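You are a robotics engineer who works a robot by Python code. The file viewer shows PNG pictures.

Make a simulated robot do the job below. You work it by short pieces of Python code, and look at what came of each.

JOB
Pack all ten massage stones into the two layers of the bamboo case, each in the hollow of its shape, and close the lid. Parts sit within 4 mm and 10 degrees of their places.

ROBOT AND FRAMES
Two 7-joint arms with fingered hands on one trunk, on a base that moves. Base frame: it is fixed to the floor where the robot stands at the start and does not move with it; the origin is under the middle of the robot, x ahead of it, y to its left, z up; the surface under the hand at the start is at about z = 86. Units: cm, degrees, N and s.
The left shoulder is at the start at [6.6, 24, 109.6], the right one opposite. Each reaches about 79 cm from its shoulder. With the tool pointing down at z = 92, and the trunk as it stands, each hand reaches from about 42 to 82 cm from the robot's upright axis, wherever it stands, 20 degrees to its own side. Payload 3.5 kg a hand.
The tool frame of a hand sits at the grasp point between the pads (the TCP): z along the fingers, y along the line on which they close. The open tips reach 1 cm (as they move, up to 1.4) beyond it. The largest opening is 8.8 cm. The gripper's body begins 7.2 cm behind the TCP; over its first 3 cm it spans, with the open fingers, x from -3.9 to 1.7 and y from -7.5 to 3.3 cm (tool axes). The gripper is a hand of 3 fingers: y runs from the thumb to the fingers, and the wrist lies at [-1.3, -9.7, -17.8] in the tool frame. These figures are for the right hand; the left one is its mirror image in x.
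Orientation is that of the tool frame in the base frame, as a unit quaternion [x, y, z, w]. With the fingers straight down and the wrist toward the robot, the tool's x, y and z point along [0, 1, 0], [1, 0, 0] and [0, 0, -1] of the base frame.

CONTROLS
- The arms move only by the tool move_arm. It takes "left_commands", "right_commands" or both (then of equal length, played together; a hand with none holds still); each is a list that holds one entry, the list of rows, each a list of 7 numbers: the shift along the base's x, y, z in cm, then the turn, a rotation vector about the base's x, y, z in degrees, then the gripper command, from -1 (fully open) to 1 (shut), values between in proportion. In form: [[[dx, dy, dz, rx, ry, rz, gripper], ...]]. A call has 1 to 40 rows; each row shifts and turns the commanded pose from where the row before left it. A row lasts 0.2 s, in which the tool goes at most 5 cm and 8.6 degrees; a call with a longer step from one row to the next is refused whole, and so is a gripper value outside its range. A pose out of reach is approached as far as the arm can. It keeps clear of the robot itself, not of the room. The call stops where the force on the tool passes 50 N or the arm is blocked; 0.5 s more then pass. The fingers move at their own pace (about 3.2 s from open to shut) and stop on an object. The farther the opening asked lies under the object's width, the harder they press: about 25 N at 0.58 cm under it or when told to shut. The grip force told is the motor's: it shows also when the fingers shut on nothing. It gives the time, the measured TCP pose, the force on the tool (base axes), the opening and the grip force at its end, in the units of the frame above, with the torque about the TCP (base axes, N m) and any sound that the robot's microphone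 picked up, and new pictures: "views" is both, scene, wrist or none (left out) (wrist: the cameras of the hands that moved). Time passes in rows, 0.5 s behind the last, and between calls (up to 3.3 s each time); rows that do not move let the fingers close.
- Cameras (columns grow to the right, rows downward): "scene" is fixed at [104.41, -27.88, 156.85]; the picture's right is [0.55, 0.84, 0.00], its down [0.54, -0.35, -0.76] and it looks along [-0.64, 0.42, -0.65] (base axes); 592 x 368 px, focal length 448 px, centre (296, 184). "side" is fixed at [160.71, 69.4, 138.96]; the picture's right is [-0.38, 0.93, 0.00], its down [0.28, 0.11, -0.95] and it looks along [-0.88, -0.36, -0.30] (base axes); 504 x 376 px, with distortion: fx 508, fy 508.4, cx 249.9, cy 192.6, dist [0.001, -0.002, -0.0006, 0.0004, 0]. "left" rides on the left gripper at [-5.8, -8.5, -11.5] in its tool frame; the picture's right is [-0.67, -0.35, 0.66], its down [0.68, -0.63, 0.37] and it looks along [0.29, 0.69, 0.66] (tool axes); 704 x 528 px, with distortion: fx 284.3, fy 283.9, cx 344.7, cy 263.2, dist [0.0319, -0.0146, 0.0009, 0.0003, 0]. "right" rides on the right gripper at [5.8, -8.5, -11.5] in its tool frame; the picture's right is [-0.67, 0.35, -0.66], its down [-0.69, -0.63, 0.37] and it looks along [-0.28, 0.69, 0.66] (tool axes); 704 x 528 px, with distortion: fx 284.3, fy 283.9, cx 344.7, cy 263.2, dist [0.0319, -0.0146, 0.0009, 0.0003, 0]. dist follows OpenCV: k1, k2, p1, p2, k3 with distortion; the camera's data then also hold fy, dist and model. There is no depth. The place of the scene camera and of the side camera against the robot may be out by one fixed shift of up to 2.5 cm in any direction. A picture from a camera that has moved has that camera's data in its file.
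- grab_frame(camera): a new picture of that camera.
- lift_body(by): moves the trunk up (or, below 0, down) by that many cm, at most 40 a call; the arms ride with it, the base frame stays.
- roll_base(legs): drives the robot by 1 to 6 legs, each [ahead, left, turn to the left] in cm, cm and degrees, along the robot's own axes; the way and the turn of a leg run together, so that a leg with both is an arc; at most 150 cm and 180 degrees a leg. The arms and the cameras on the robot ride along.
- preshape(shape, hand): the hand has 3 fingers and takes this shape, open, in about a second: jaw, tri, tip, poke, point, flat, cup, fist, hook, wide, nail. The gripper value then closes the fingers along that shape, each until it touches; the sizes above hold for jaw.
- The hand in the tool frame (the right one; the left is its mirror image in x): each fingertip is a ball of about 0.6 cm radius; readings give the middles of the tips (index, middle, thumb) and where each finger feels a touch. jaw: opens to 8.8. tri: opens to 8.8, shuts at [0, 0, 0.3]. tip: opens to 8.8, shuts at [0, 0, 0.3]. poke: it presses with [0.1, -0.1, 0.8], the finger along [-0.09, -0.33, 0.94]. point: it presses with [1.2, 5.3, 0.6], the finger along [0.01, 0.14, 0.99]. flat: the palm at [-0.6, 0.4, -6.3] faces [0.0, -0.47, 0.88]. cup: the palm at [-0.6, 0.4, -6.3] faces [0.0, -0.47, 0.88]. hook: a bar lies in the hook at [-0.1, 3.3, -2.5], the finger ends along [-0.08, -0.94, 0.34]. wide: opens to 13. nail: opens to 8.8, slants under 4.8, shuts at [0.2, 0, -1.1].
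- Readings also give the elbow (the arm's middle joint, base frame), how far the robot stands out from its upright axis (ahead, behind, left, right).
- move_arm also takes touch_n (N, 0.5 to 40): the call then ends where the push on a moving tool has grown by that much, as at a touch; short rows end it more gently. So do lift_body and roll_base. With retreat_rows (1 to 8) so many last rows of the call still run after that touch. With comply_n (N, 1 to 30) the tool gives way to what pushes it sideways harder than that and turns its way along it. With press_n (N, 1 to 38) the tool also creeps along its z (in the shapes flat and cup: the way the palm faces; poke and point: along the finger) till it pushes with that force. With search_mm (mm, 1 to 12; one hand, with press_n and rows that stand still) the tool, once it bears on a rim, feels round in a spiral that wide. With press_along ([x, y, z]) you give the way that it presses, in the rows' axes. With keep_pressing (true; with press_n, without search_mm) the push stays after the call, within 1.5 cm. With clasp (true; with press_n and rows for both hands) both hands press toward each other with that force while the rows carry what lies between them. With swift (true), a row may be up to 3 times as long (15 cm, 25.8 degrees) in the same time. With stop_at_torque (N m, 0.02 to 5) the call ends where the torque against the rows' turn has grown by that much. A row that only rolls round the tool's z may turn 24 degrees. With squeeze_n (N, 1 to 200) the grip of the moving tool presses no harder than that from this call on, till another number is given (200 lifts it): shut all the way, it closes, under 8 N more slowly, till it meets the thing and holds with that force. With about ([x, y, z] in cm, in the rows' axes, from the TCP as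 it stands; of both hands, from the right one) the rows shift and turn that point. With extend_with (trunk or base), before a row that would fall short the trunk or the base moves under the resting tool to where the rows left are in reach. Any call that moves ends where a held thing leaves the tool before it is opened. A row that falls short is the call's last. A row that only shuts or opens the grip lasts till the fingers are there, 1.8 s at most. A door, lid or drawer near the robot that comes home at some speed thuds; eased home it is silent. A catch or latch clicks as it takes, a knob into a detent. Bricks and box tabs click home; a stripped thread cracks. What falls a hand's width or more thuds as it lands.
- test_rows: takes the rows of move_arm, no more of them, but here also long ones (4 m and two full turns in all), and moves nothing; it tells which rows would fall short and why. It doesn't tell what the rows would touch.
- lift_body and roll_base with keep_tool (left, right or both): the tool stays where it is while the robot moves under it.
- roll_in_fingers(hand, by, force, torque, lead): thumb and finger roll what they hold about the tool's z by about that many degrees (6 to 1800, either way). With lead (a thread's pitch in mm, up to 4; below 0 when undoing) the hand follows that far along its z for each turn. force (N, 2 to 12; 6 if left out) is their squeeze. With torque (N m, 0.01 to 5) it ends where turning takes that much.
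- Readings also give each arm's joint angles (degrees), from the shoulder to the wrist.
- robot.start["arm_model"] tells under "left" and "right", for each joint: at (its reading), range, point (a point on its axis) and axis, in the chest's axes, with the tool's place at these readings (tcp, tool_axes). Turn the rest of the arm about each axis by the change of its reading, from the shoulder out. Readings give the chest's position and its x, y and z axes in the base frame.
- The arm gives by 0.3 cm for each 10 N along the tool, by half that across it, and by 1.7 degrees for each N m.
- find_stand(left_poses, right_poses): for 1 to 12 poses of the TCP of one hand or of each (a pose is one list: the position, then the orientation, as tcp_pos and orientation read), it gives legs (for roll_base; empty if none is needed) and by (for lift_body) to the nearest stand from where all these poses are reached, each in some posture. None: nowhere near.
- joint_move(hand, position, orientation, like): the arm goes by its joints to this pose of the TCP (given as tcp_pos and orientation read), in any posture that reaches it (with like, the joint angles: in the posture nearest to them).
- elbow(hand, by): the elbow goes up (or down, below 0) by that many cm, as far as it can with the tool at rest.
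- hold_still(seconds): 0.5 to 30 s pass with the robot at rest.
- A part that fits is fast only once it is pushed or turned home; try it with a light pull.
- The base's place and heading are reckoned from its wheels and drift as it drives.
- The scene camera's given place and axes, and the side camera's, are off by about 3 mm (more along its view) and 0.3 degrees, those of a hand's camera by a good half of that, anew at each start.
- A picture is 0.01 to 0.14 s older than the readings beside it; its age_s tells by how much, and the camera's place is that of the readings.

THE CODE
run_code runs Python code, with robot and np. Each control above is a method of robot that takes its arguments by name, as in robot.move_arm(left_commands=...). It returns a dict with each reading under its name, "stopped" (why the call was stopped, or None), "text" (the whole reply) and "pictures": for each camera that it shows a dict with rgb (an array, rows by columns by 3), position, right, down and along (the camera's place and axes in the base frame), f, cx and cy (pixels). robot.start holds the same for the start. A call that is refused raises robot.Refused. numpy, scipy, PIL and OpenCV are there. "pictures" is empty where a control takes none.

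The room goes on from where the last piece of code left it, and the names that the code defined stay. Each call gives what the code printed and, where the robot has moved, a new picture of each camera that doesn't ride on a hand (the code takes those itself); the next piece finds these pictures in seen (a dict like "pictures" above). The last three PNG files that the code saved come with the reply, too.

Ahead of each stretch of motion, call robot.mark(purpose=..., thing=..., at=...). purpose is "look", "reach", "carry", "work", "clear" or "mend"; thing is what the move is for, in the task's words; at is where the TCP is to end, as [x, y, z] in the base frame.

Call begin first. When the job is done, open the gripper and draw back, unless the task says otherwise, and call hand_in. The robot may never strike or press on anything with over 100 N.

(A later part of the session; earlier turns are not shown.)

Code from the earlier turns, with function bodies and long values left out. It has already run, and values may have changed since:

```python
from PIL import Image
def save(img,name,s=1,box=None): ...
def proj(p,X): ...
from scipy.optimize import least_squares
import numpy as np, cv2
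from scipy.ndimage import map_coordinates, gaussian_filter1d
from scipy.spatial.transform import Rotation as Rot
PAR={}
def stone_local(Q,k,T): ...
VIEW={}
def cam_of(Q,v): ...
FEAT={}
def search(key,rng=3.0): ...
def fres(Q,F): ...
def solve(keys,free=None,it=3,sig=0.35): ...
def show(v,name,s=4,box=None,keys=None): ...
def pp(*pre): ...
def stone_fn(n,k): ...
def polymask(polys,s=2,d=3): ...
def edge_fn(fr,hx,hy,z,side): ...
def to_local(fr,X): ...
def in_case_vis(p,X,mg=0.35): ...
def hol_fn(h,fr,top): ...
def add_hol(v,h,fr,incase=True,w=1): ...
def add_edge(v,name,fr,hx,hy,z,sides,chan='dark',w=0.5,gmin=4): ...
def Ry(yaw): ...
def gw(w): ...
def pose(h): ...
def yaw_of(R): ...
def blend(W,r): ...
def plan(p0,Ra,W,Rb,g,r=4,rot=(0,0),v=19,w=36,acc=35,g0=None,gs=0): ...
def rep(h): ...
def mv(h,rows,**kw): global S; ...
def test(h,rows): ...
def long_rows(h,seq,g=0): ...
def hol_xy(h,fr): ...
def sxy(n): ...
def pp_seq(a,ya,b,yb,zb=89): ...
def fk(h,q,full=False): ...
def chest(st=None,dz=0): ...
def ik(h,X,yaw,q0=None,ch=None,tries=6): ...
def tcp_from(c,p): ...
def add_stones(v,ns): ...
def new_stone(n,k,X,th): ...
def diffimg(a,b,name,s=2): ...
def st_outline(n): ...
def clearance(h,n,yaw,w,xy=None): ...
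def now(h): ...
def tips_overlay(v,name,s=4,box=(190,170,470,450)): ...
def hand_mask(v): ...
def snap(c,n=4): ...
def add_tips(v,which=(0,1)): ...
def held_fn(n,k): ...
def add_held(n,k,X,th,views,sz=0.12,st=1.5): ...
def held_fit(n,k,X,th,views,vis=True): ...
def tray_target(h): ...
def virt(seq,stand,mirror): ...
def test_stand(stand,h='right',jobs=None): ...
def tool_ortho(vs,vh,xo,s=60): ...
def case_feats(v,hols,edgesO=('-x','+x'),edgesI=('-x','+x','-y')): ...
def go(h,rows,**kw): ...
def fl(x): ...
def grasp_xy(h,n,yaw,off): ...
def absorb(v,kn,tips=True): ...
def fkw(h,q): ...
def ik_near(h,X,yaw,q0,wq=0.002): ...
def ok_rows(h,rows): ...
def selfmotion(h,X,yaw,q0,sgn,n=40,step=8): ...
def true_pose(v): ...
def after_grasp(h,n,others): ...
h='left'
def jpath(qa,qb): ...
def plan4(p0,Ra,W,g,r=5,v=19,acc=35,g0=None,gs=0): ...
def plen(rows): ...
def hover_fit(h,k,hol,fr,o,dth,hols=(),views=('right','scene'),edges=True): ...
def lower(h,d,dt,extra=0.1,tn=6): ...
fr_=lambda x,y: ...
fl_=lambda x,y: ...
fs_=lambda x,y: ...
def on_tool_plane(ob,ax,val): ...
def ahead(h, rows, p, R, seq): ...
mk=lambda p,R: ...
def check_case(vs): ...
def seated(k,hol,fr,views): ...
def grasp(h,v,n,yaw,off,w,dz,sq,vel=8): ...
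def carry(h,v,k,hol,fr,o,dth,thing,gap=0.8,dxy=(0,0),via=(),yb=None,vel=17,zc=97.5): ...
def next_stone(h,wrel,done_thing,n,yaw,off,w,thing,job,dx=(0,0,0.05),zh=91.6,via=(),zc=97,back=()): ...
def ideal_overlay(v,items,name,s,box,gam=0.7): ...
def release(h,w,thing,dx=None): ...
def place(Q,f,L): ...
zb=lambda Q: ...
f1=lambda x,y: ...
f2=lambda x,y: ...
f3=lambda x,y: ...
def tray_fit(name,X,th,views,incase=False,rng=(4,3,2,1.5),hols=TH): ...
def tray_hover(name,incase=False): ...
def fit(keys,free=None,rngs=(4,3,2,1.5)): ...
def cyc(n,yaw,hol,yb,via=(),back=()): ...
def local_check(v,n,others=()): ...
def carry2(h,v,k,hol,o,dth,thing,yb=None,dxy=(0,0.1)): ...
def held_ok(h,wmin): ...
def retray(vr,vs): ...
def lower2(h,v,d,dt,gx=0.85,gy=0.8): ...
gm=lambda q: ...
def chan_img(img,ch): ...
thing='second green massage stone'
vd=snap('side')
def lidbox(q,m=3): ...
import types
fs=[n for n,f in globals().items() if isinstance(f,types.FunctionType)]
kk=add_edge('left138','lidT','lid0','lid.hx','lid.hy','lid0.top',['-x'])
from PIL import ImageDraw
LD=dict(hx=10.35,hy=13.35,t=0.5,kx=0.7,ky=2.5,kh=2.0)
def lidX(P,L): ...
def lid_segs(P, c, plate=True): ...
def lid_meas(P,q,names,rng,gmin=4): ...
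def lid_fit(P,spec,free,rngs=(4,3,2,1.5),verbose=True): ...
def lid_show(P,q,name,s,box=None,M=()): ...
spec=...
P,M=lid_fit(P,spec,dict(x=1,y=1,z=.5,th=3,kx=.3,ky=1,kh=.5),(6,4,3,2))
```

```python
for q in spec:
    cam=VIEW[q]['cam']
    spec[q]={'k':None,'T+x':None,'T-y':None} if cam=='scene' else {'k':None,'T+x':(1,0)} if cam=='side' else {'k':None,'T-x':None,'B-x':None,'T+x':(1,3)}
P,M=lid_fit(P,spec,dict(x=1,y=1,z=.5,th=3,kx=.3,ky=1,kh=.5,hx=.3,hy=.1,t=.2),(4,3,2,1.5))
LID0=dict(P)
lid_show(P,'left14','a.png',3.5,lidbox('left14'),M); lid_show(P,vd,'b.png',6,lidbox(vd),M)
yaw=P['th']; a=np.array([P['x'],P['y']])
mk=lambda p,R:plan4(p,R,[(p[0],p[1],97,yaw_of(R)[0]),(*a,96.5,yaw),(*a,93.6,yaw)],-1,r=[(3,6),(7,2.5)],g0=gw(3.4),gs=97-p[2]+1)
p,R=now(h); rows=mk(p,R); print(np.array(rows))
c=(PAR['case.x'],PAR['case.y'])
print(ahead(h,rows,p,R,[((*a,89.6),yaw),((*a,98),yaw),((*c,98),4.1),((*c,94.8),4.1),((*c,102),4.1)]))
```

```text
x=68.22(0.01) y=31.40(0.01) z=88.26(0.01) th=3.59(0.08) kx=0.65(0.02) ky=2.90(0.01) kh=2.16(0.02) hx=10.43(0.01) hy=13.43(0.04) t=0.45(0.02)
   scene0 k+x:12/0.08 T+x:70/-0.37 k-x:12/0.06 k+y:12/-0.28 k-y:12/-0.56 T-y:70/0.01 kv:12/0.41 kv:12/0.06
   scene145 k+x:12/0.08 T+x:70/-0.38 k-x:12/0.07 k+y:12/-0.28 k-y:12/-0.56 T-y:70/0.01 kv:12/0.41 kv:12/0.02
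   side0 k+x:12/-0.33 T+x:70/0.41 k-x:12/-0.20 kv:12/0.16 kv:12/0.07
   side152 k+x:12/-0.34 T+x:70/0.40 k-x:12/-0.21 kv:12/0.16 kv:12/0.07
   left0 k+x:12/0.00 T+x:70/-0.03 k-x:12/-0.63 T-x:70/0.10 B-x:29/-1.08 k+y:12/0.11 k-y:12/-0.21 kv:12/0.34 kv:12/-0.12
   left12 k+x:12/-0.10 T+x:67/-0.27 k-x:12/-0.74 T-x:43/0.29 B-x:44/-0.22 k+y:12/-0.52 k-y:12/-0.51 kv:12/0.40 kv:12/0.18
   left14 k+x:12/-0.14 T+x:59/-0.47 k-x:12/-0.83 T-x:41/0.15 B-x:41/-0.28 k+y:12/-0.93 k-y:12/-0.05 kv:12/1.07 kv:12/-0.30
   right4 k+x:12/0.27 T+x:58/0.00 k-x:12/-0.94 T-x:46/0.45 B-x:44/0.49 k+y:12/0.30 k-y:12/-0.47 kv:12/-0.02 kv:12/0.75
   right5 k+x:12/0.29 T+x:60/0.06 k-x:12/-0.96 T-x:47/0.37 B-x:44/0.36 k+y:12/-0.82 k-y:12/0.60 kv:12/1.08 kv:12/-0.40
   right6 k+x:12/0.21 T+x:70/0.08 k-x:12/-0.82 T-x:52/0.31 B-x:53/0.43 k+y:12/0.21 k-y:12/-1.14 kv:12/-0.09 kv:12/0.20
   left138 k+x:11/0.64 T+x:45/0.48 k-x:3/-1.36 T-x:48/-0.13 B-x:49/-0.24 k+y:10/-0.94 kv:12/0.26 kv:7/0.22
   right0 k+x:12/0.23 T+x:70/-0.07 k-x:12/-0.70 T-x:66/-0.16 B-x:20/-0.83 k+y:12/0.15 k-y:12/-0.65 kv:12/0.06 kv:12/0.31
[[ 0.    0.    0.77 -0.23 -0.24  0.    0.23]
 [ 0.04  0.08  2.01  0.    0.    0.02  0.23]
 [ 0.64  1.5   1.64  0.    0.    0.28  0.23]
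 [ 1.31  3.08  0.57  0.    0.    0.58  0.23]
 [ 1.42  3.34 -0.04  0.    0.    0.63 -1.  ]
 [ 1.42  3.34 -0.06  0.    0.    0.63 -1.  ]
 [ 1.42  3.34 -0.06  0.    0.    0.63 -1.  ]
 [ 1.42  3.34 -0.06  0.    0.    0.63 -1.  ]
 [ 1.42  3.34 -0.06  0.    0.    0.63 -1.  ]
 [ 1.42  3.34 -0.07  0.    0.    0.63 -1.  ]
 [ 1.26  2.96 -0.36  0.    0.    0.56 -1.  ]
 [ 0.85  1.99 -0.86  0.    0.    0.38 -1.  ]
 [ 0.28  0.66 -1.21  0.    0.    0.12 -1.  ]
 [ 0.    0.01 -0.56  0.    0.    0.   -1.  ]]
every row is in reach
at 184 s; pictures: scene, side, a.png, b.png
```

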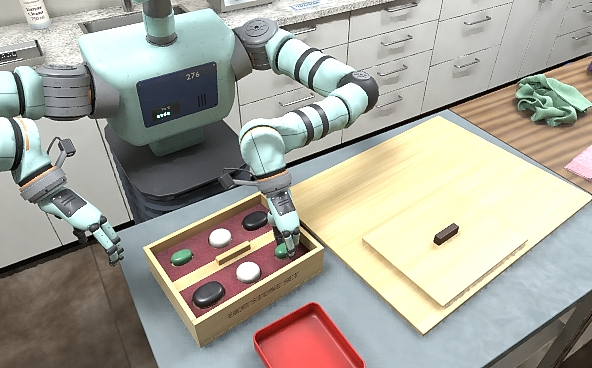

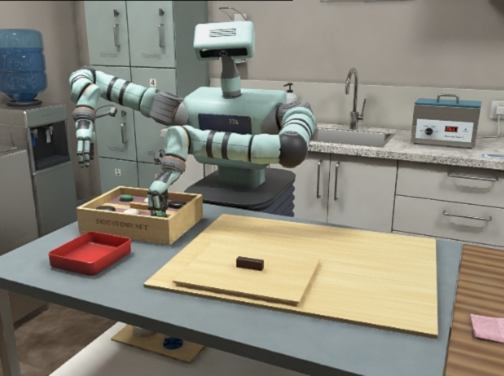

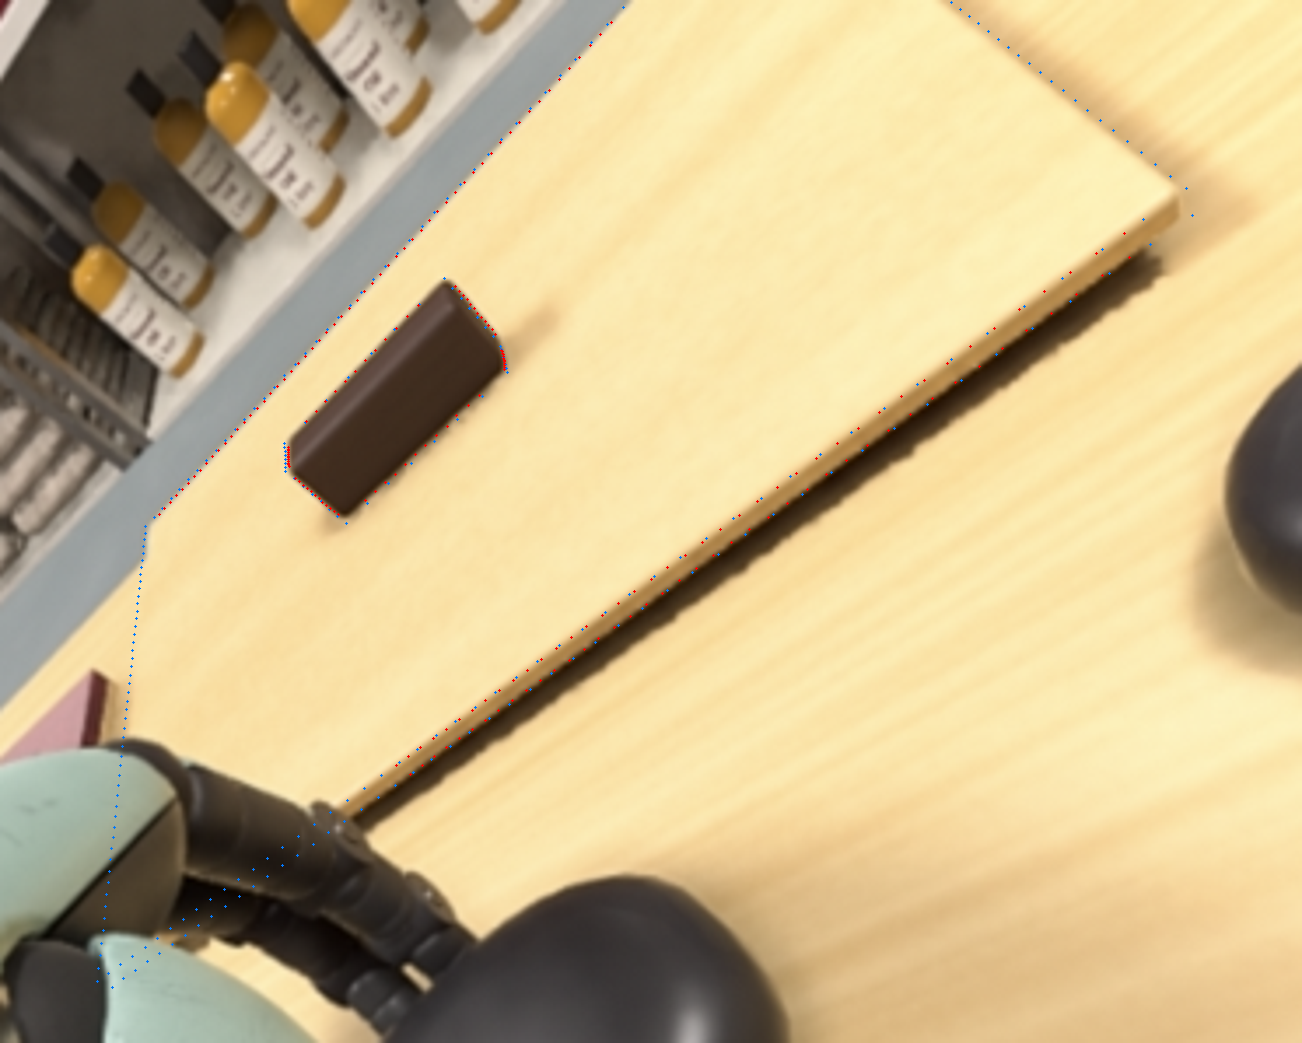

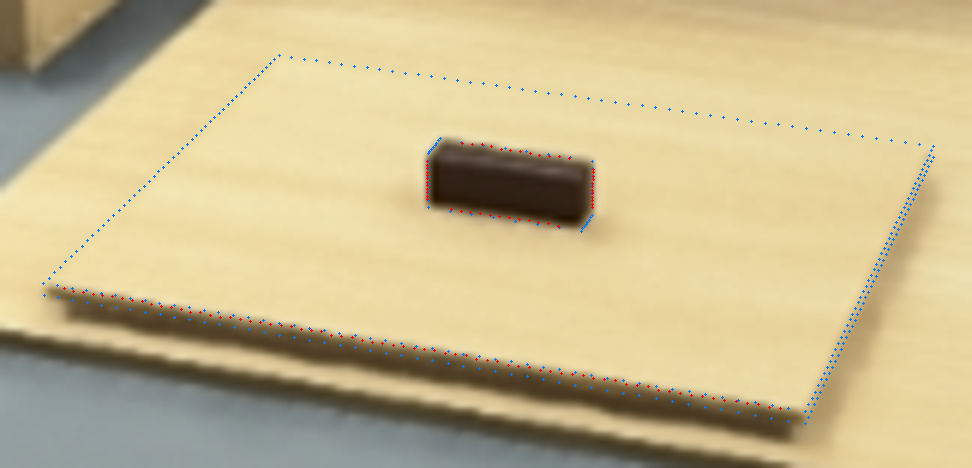

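```python
a=grasp_xy.__globals__['np'].array([68.23,31.40]); yaw=3.55
ga=a-Ry(yaw).apply([0.1,-0.08,0])[:2]; print(ga, grasp_xy(h,'sGrB',yaw,(0.1,-0.08))-sxy('sGrB'))
a2=ga-[0.08,0.15]
mk=lambda p,R:plan4(p,R,[(p[0],p[1],97.3,yaw_of(R)[0]),(*a2,96,yaw),(*a2,92.6,yaw)],-1,r=[(2.8,6),(7,2.8)],g0=gw(3.4),gs=97-p[2]+1)
p,R=now(h); t=ahead(h,mk(p,R),p,R,[((*a,89.6),yaw),((*a,98),yaw),((*c,98),4.1),((*c,94.8),4.1)]); assert t.startswith('every'),t
release(h,3.4,thing)
thing='lid of the bamboo case'
robot.mark(purpose='reach',thing=thing,at=fl([*ga,89.65]))
go(h,mk(*now(h)))
v=snap(h); vr=snap('right'); vs=snap('scene')
check_case(vs); fit(case_feats(vr,[]),lambda q:q.startswith(vr+'.'),(3,1.5))
for kk,hh in [('green','hGr2'),('oval','hOv2'),('green','hGr1'),('oval','hOv1'),('white','hWh1'),('white','hWh2')]: seated(kk,hh,'tray1',[vr,vs])
save(VIEW[vr]['p']['rgb'],'b.png',3,(0,0,360,320)); lid_show(LID0,v,'a.png',1.5); save(VIEW[vs]['p']['rgb'],'c.png',6,(135,180,335,350))
```

```text
[68.32 31.31] [ 0.09 -0.09]
left t=185.6 pos [55.4   1.06 91.71] ypr [-1.94  0.24  0.08] F [-0.9, 0.1, 1.4] T [-0.02, -0.02, 0.03] w 3.76 grip 0.0 stop None
   tips [[-0.28, 2.35, 0.26], [0.77, -0.18, -4.91], [-0.2, -2.35, 0.25]] q [89.7, 37.2, -67.4, 101.2, 82.1, -104.9, 112.7] {'left_mean force': [-0.33, 0.15, 1.86], 'left_touch': [[-0.37, 2.57, 0.95], None, None], 'right_mean force': [0.04, -0.15, -0.07], "left joints allow a turn about the tool's z of": [150.0, -80.0]}
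left t=189.4 pos [68.23 31.2  92.23] ypr [ 3.4   0.01 -0.32] F [-1.1, 0.1, -0.1] T [0.01, -0.02, 0.0] w 7.6 grip 0.0 stop None
   tips [[-0.07, 4.91, 0.0], [0.72, -0.29, -3.95], [-0.03, -5.04, 0.09]] q [75.3, 61.1, -51.3, 75.9, 83.0, -76.8, 57.4] {"left joints allow a turn about the tool's z of": [70.0, -90.0]}
case shift {'case.x': np.float64(0.01), 'case.y': np.float64(-0.01), 'case.th': np.float64(-0.04)}
hGr2 off [-0.15 -0.    0.07] yaw -1.6 p -0.4 r -1.3 sd [0.01 0.02 0.02 1.24 2.48]
hOv2 off [-0.16  0.04  0.08] yaw -0.3 p -1.4 r 0.0 sd [0.03 0.02 0.02 0.94 2.2 ]
hGr1 off [0.   0.03 0.11] yaw -1.7 p -1.7 r -1.4 sd [0.01 0.02 0.02 1.67 3.43]
hOv1 off [ 0.12 -0.09  0.04] yaw -1.7 p -2.4 r 1.4 sd [0.03 0.04 0.02 1.45 3.09]
hWh1 off [0.07 0.06 0.03] yaw 0.0 p 0.3 r 1.5 sd [0.02 0.02 0.02 1.3  1.19]
hWh2 off [ 0.05 -0.1   0.03] yaw 0.0 p 0.8 r 3.0 sd [0.02 0.02 0.02 1.26 1.3 ]
at 190 s; pictures: scene, side, b.png, a.png, c.png
```

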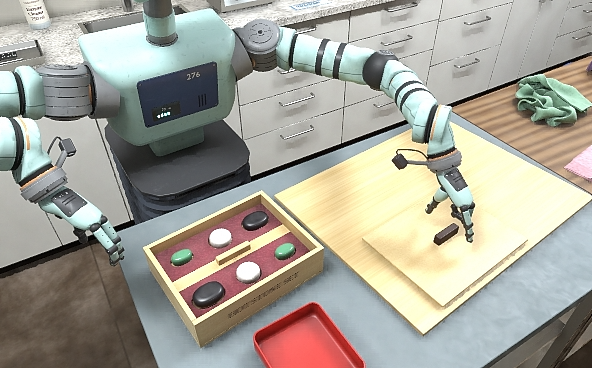

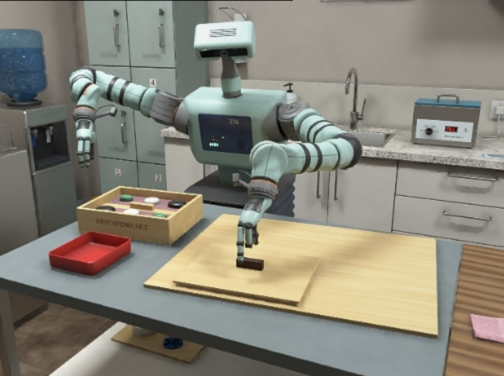

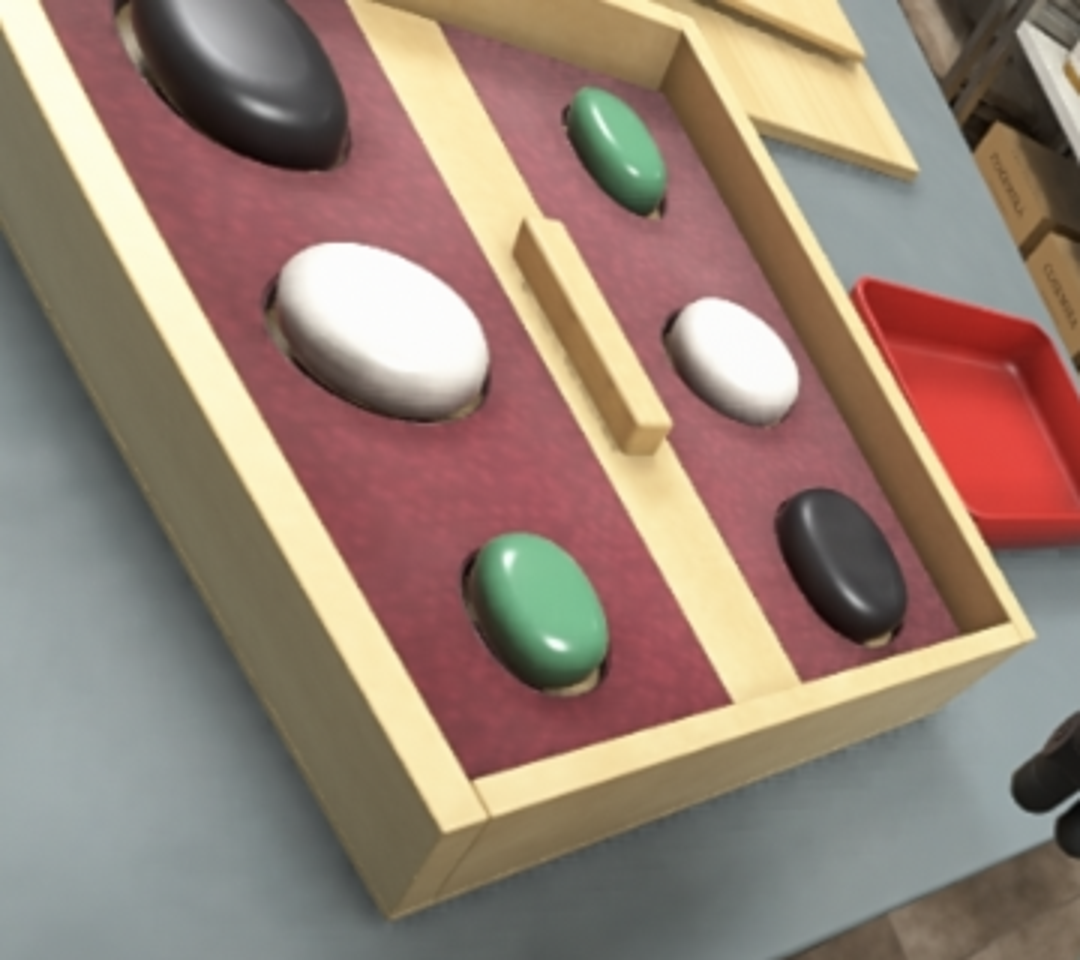

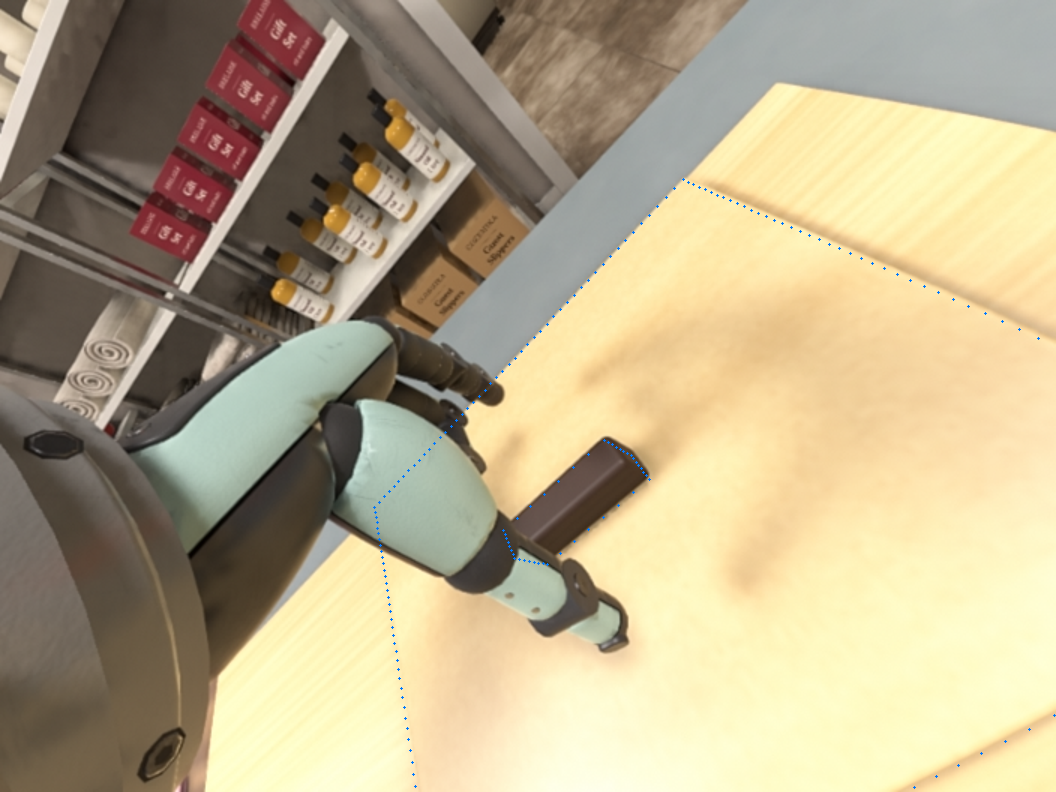

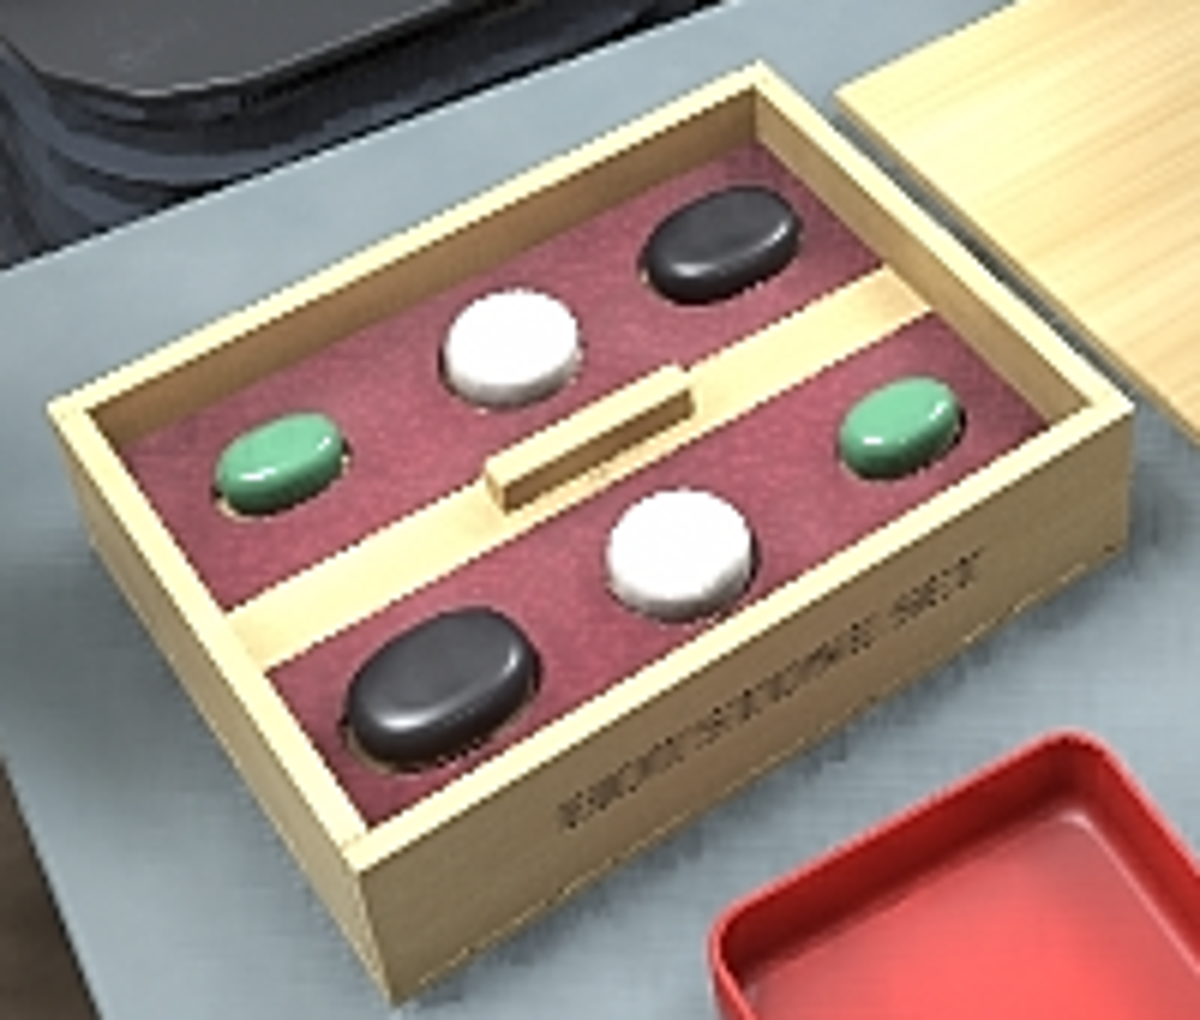

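```python
for n in [q[:-3] for q in PAR if q.endswith('.sx')]: pp(n)
for q in ['left55','left58','left61','left72']:
    p_,R_=true_pose(q); print(q,p_,yaw_of(R_),{a_:b_ for a_,b_ in VIEW[q]['st'].items() if a_.startswith('left') and ('tip' in a_ or 'touch' in a_ or 'force' in a_)} if isinstance(VIEW[q]['st'],dict) else VIEW[q]['st'])
LID0.update(x=68.23,y=31.40,z=88.30,th=3.55,hx=10.4,hy=13.4,kx=0.68,ky=2.92,kh=2.1,t=0.5)
P,M=lid_fit(LID0,{v:{'k':None,'T+x':(1,3),'T-y':(1,2),'T-x':(1,2)}},dict(x=.3,y=.3,z=.15,th=1),(4,3,2))
lid_show(P,v,'a.png',2,(250,90,704,528),M); print(true_pose(v)[0],yaw_of(true_pose(v)[1]))
```

```text
trayG x=59.34(0.00) y=57.24(0.00) foam=88.12(0.00) th=91.14(0.02) sx=0.02(0.04) sy=0.01(0.03)
trayHa x=51.01(0.00) y=-7.50(0.00) foam=95.42(0.00) th=5.56(0.02) sx=-2.54(0.04) sy=0.77(0.03)
trayHb x=50.96(0.00) y=-7.53(0.01) foam=95.27(0.00) th=5.54(0.03) sx=-2.59(0.03) sy=0.76(0.03)
trayH x=51.03(0.00) y=-7.50(0.00) foam=95.35(0.00) th=5.50(0.02) sx=-2.33(0.04) sy=0.82(0.03)
trayIa x=50.81(0.00) y=-7.49(0.00) foam=94.80(0.00) th=7.10(0.02) sx=0.31(0.03) sy=0.41(0.03)
trayIb x=50.78(0.00) y=-7.48(0.01) foam=94.68(0.00) th=7.02(0.03) sx=0.15(0.03) sy=0.34(0.03)
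trayI x=50.82(0.00) y=-7.49(0.00) foam=94.74(0.00) th=7.05(0.01) sx=0.05(0.03) sy=0.43(0.03)
trayJa x=50.77(0.00) y=-7.39(0.00) foam=94.66(0.01) th=3.05(0.02) sx=0.33(0.05) sy=0.26(0.08)
trayJb x=50.81(0.00) y=-7.45(0.01) foam=94.59(0.00) th=3.00(0.03) sx=0.27(0.03) sy=0.17(0.03)
trayJ x=50.78(0.00) y=-7.39(0.00) foam=94.62(0.00) th=2.96(0.01) sx=0.22(0.02) sy=0.20(0.02)
trayKa x=50.88(0.00) y=-7.33(0.00) foam=93.52(0.00) th=3.60(0.02) sx=-0.19(0.03) sy=-0.10(0.03)
trayKb x=50.80(0.00) y=-7.40(0.01) foam=93.59(0.00) th=3.60(0.03) sx=-0.20(0.03) sy=-0.08(0.03)
trayK x=50.87(0.00) y=-7.34(0.00) foam=93.53(0.00) th=3.64(0.01) sx=-0.17(0.02) sy=-0.03(0.02)
trayLa x=50.74(0.00) y=-7.59(0.00) foam=90.81(0.00) th=3.83(0.02) sx=0.13(0.03) sy=0.01(0.03)
trayLb x=50.74(0.00) y=-7.57(0.01) foam=90.82(0.01) th=3.78(0.02) sx=0.14(0.04) sy=0.08(0.03)
trayL x=50.74(0.00) y=-7.59(0.00) foam=90.82(0.00) th=3.83(0.01) sx=0.12(0.02) sy=0.03(0.02)
tray1 x=50.82(0.01) y=-7.55(0.01) foam=90.83(0.01) th=3.55(0.03) sx=0.06(0.07) sy=0.10(0.04)
left55 [51.07 -7.68 96.7 ] [ 4.81 -0.04  0.25] {'left_force': [-0.4, 0.9, -1.2], 'left_finger_force': 22.1, 'left_fingertips': [[-0.56, 0.89, 0.25], [0.86, 0.94, 0.28], [-0.12, -1.03, 0.21]], 'left_touch': [[-0.52, 0.64, 0.28], [0.85, 0.71, 0.25], [-0.11, -0.63, 0.17]]}
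left58 [50.85 -7.69 96.07] [ 3.51 -2.43 -0.42] {'left_force': [-0.1, -0.6, -1.6], 'left_finger_force': 22.1, 'left_fingertips': [[-0.56, 0.89, 0.25], [1.02, 0.79, 0.31], [-0.12, -1.03, 0.21]], 'left_touch': [[-0.51, 0.58, 0.33], [1.05, 0.48, 0.27], [0.05, -0.62, 0.17]]}
left61 [50.79 -7.58 95.92] [ 0.47 -2.3  -0.88] {'left_force': [1.0, 0.6, -1.1], 'left_finger_force': 22.3, 'left_fingertips': [[-0.56, 0.89, 0.25], [0.89, 0.85, 0.24], [-0.12, -1.03, 0.21]], 'left_touch': [[-0.49, 0.64, 0.28], [0.94, 0.45, 0.31], [-0.03, -0.6, 0.13]]}
left72 [50.92 -7.56 94.8 ] [ 1.32 -2.1  -0.8 ] {'left_force': [1.1, -0.6, -2.2], 'left_finger_force': 21.7, 'left_fingertips': [[-0.56, 0.89, 0.25], [1.05, 0.95, 0.3], [0.02, -0.92, 0.11]], 'left_touch': [[-0.44, 0.56, 0.27], [0.96, 0.52, 0.31], [0.01, -0.63, 0.13]]}
x=68.32(0.02) y=31.26(0.01) z=88.28(0.02) th=3.40(0.18)
   left153 k+x:10/0.67 T+x:36/0.02 k-x:10/0.00 T-x:9/0.71 k-y:12/0.22 T-y:51/-0.18 kv:12/0.36
[68.36 30.95 92.54] [ 3.16 -0.   -0.19]
at 190 s; pictures: a.png
```

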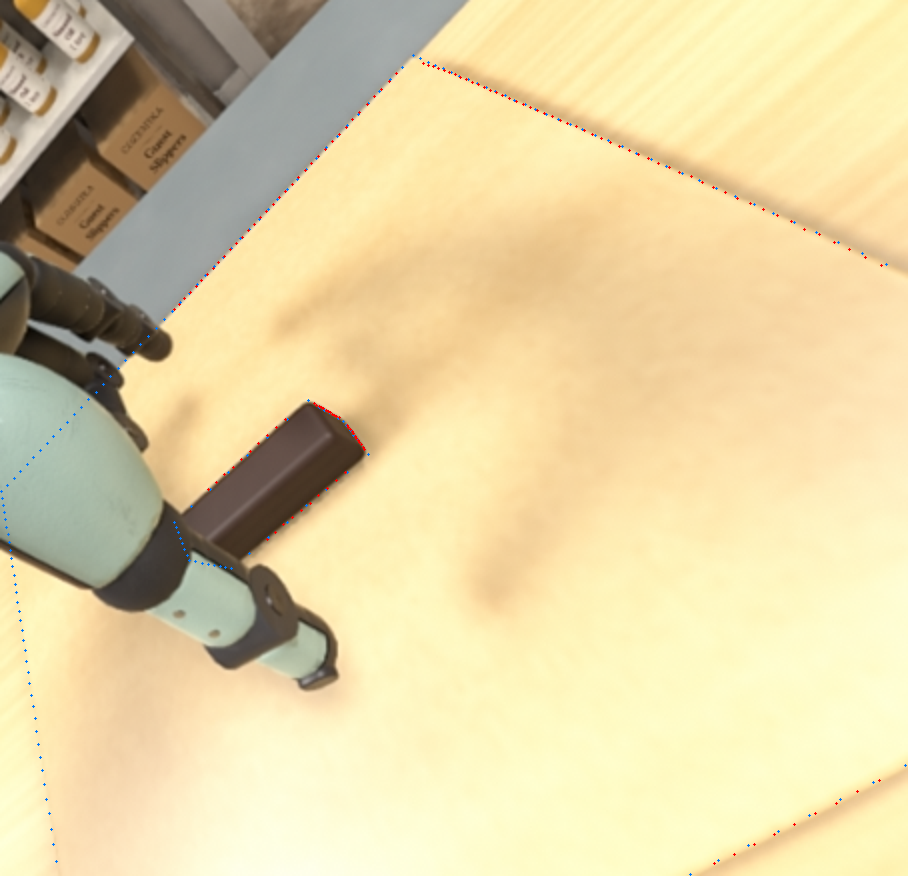

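```python
S=robot.preshape(shape='jaw',hand=h); print(S['stopped'],S['left_gripper_width'])
p,R=now(h); tg=np.array([P['x'],P['y']])-Ry(P['th']).apply([0.08,-0.03,0])[:2]; print(p,tg)
rows=plan(p,R,[(*tg,P['z']+1.55)],Ry(P['th']),gw(2.6),v=1.9,acc=25)+[[0,0,0,0,0,0,1]]
print(len(rows)); go(h,rows,squeeze_n=22)
v=snap(h); vs=snap('scene')
Pg,M=lid_fit(LID0,{v:{'k':None,'T+x':(1,3),'T-y':(1,2),'T-x':(1,2)}},dict(x=.3,y=.3,z=.15,th=2),(6,4,3,2))
lid_show(Pg,v,'a.png',1.5,None,M); print(true_pose(v)[0],yaw_of(true_pose(v)[1]))
Ps,M=lid_fit(LID0,{vs:{'T+x':None,'T-y':None}},dict(x=.3,y=.3,th=2),(3,2)); _=lid_fit(LID0,{'scene145':{'T+x':None,'T-y':None}},dict(x=.3,y=.3,th=2),(3,2))
lid_show(Ps,vs,'b.png',6,lidbox(vs),M)
```

```text
None 7.86
[68.36 30.94 92.55] [68.35 31.18]
9
left t=196.6 pos [68.46 31.32 89.54] ypr [ 3.4   0.17 -0.32] F [0.1, -1.1, 0.0] T [0.01, 0.0, 0.0] w 1.11 grip 22.0 stop None
   tips [[-0.4, 1.06, 0.35], [0.88, 0.98, 0.33], [-0.01, -1.42, 0.16]] q [72.8, 60.0, -51.6, 75.1, 80.2, -73.5, 56.5] {'left_touch': [[-0.36, 0.66, 0.3], [0.83, 0.71, 0.28], [-0.03, -0.87, 0.15]], "left joints allow a turn about the tool's z of": [60.0, -90.0]}
x=68.25(0.04) y=31.53(0.01) z=88.21(0.02) th=3.69(0.17)
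   left156 T+x:33/0.06 k-x:4/-0.30 T-x:4/1.41 k-y:12/-0.02 T-y:49/-0.09 kv:12/0.46
[68.34 31.44 89.81] [ 3.23  0.   -0.1 ]
x=68.20(0.04) y=31.35(0.05) th=3.64(0.25)
   scene157 T+x:70/-0.00 T-y:70/0.01
x=68.20(0.04) y=31.34(0.05) th=3.64(0.25)
   scene145 T+x:70/-0.00 T-y:70/-0.00
at 197 s; pictures: scene, side, a.png, b.png
```

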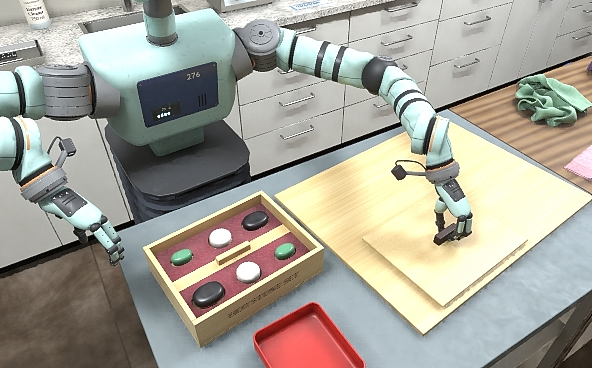

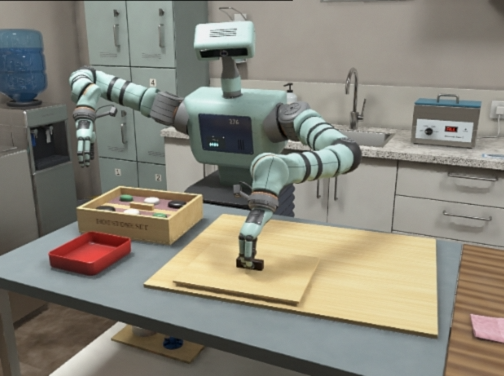

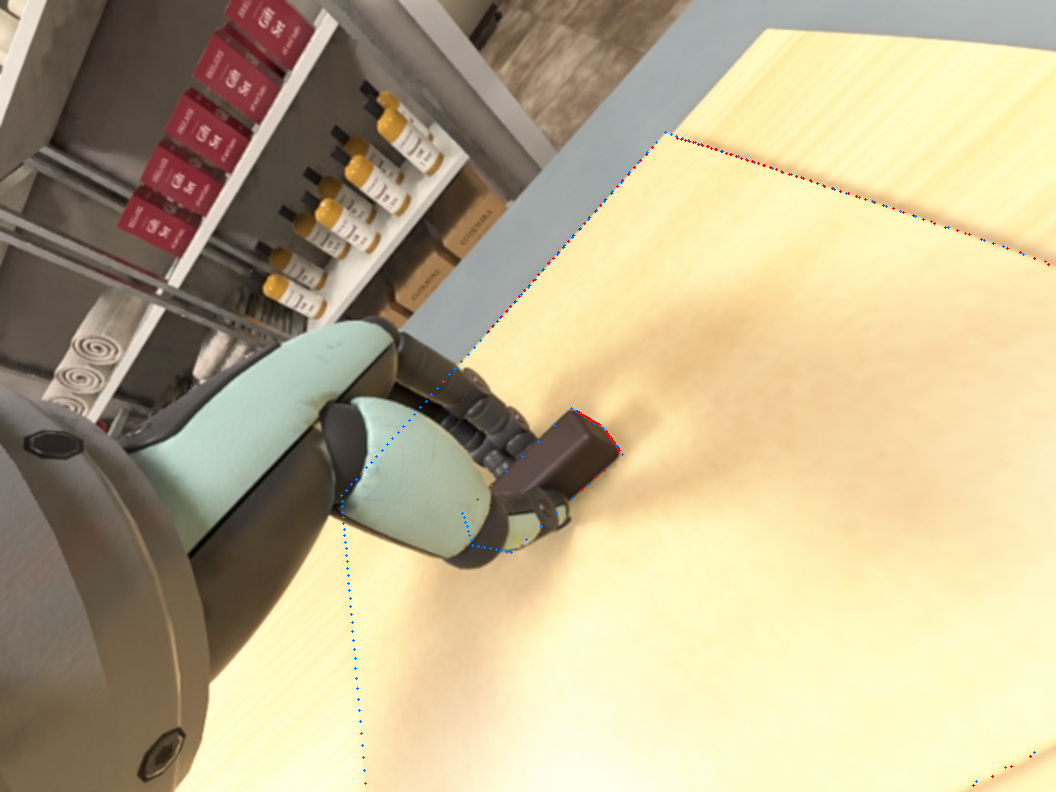

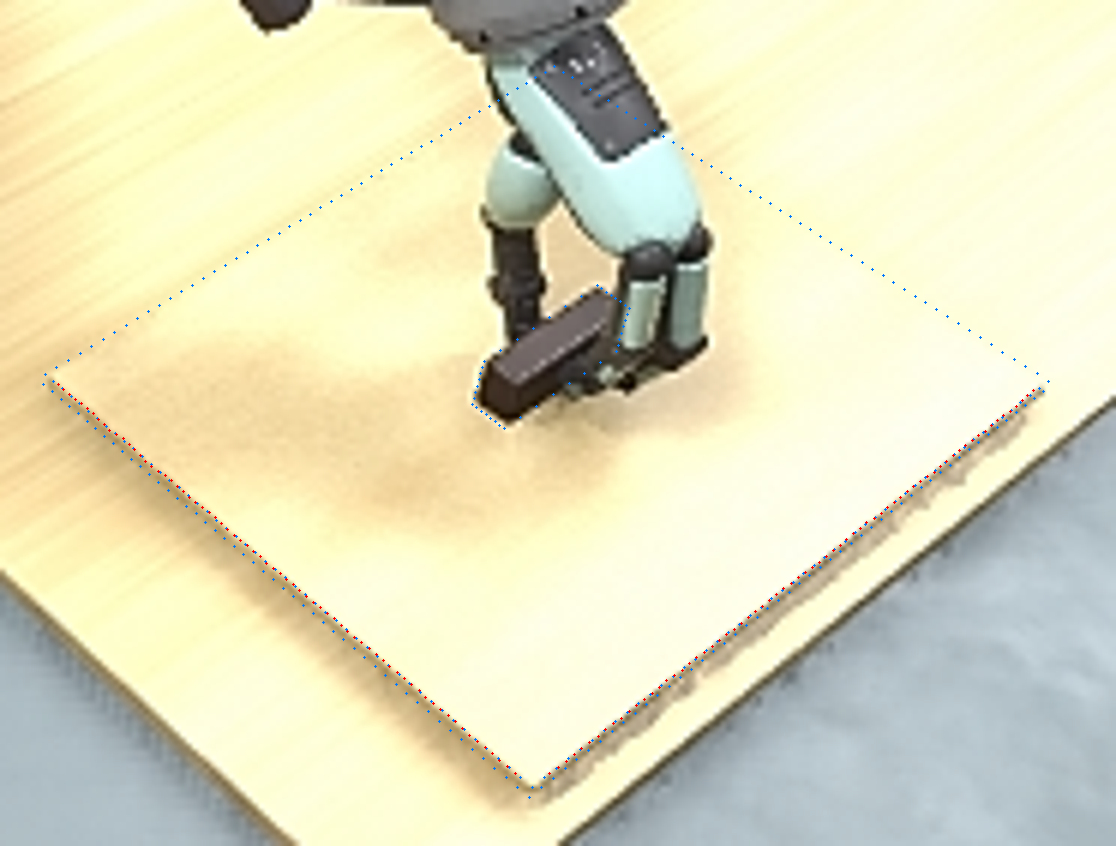

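```python
p,R=true_pose(v); oL=R.inv().apply(np.array([Pg['x'],Pg['y'],Pg['z']+0.05])-p); print(oL)
yb=PAR['case.th']-0.4; tb=np.array([PAR['case.x'],PAR['case.y']])-Ry(yb).apply(oL)[:2]; t2=tb+[0,0.15]
zf=PAR['case.top']+0.55+oL[2]
rows=plan4(p,R,[(p[0],p[1],99.3,yaw_of(R)[0]),(*t2,99.5,yb),(*t2,97.3,yb)],1,r=[(6,6),(5,1.8)],v=15,acc=22)
t=ahead(h,rows,p,R,[((*tb,zf),yb)]); print(t,len(rows)); assert t.startswith('every')
print(np.cumsum(np.array(rows)[:,:3],0)+p)
robot.mark(purpose='carry',thing=thing,at=fl([*tb,zf])); go(h,rows)
v=snap(h); vr=snap('right'); vs=snap('scene'); vd=snap('side')
p,R=true_pose(v); X=p+R.apply(oL); P1=dict(LID0,x=X[0],y=X[1],z=X[2],th=yaw_of(R)[0]+0.4); print(X)
lid_show(P1,vr,'a.png',2.5,(0,0,440,340)); lid_show(P1,vs,'b.png',5,(125,160,345,360)); lid_show(P1,v,'c.png',1.5)
```

```text
[ 0.1  -0.08  1.55]
every row is in reach 22
[[68.34 31.44 90.33]
 [68.34 31.44 91.66]
 [68.34 31.43 93.78]
 [68.1  30.9  96.46]
 [67.47 29.49 98.33]
 [66.43 27.18 99.24]
 [65.26 24.57 99.34]
 [64.08 21.95 99.35]
 [62.91 19.33 99.36]
 [61.73 16.71 99.38]
 [60.56 14.09 99.39]
 [59.38 11.47 99.4 ]
 [58.2   8.85 99.42]
 [57.03  6.23 99.43]
 [55.85  3.61 99.44]
 [54.68  0.99 99.46]
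 [53.5  -1.63 99.47]
 [52.42 -4.03 99.45]
 [51.59 -5.9  99.18]
 [51.04 -7.12 98.53]
 [50.89 -7.45 97.68]
 [50.89 -7.45 97.3 ]]
left t=202.0 pos [50.8  -7.42 97.16] ypr [ 3.81 -0.25  0.23] F [0.1, 0.1, -4.5] T [0.01, 0.0, 0.02] w 1.04 grip 22.0 stop None
   tips [[-0.08, 1.0, 0.43], [0.88, 0.98, 0.33], [-0.02, -1.15, 0.25]] q [105.0, 24.9, -72.2, 96.0, 97.2, -116.8, 134.0] {'left_touch': [[-0.14, 0.68, 0.29], [0.72, 0.64, 0.3], [0.01, -0.93, 0.2]], "left joints allow a turn about the tool's z of": [160.0, -50.0]}
[50.81 -7.49 95.66]
at 202 s; pictures: scene, side, a.png, b.png, c.png
```

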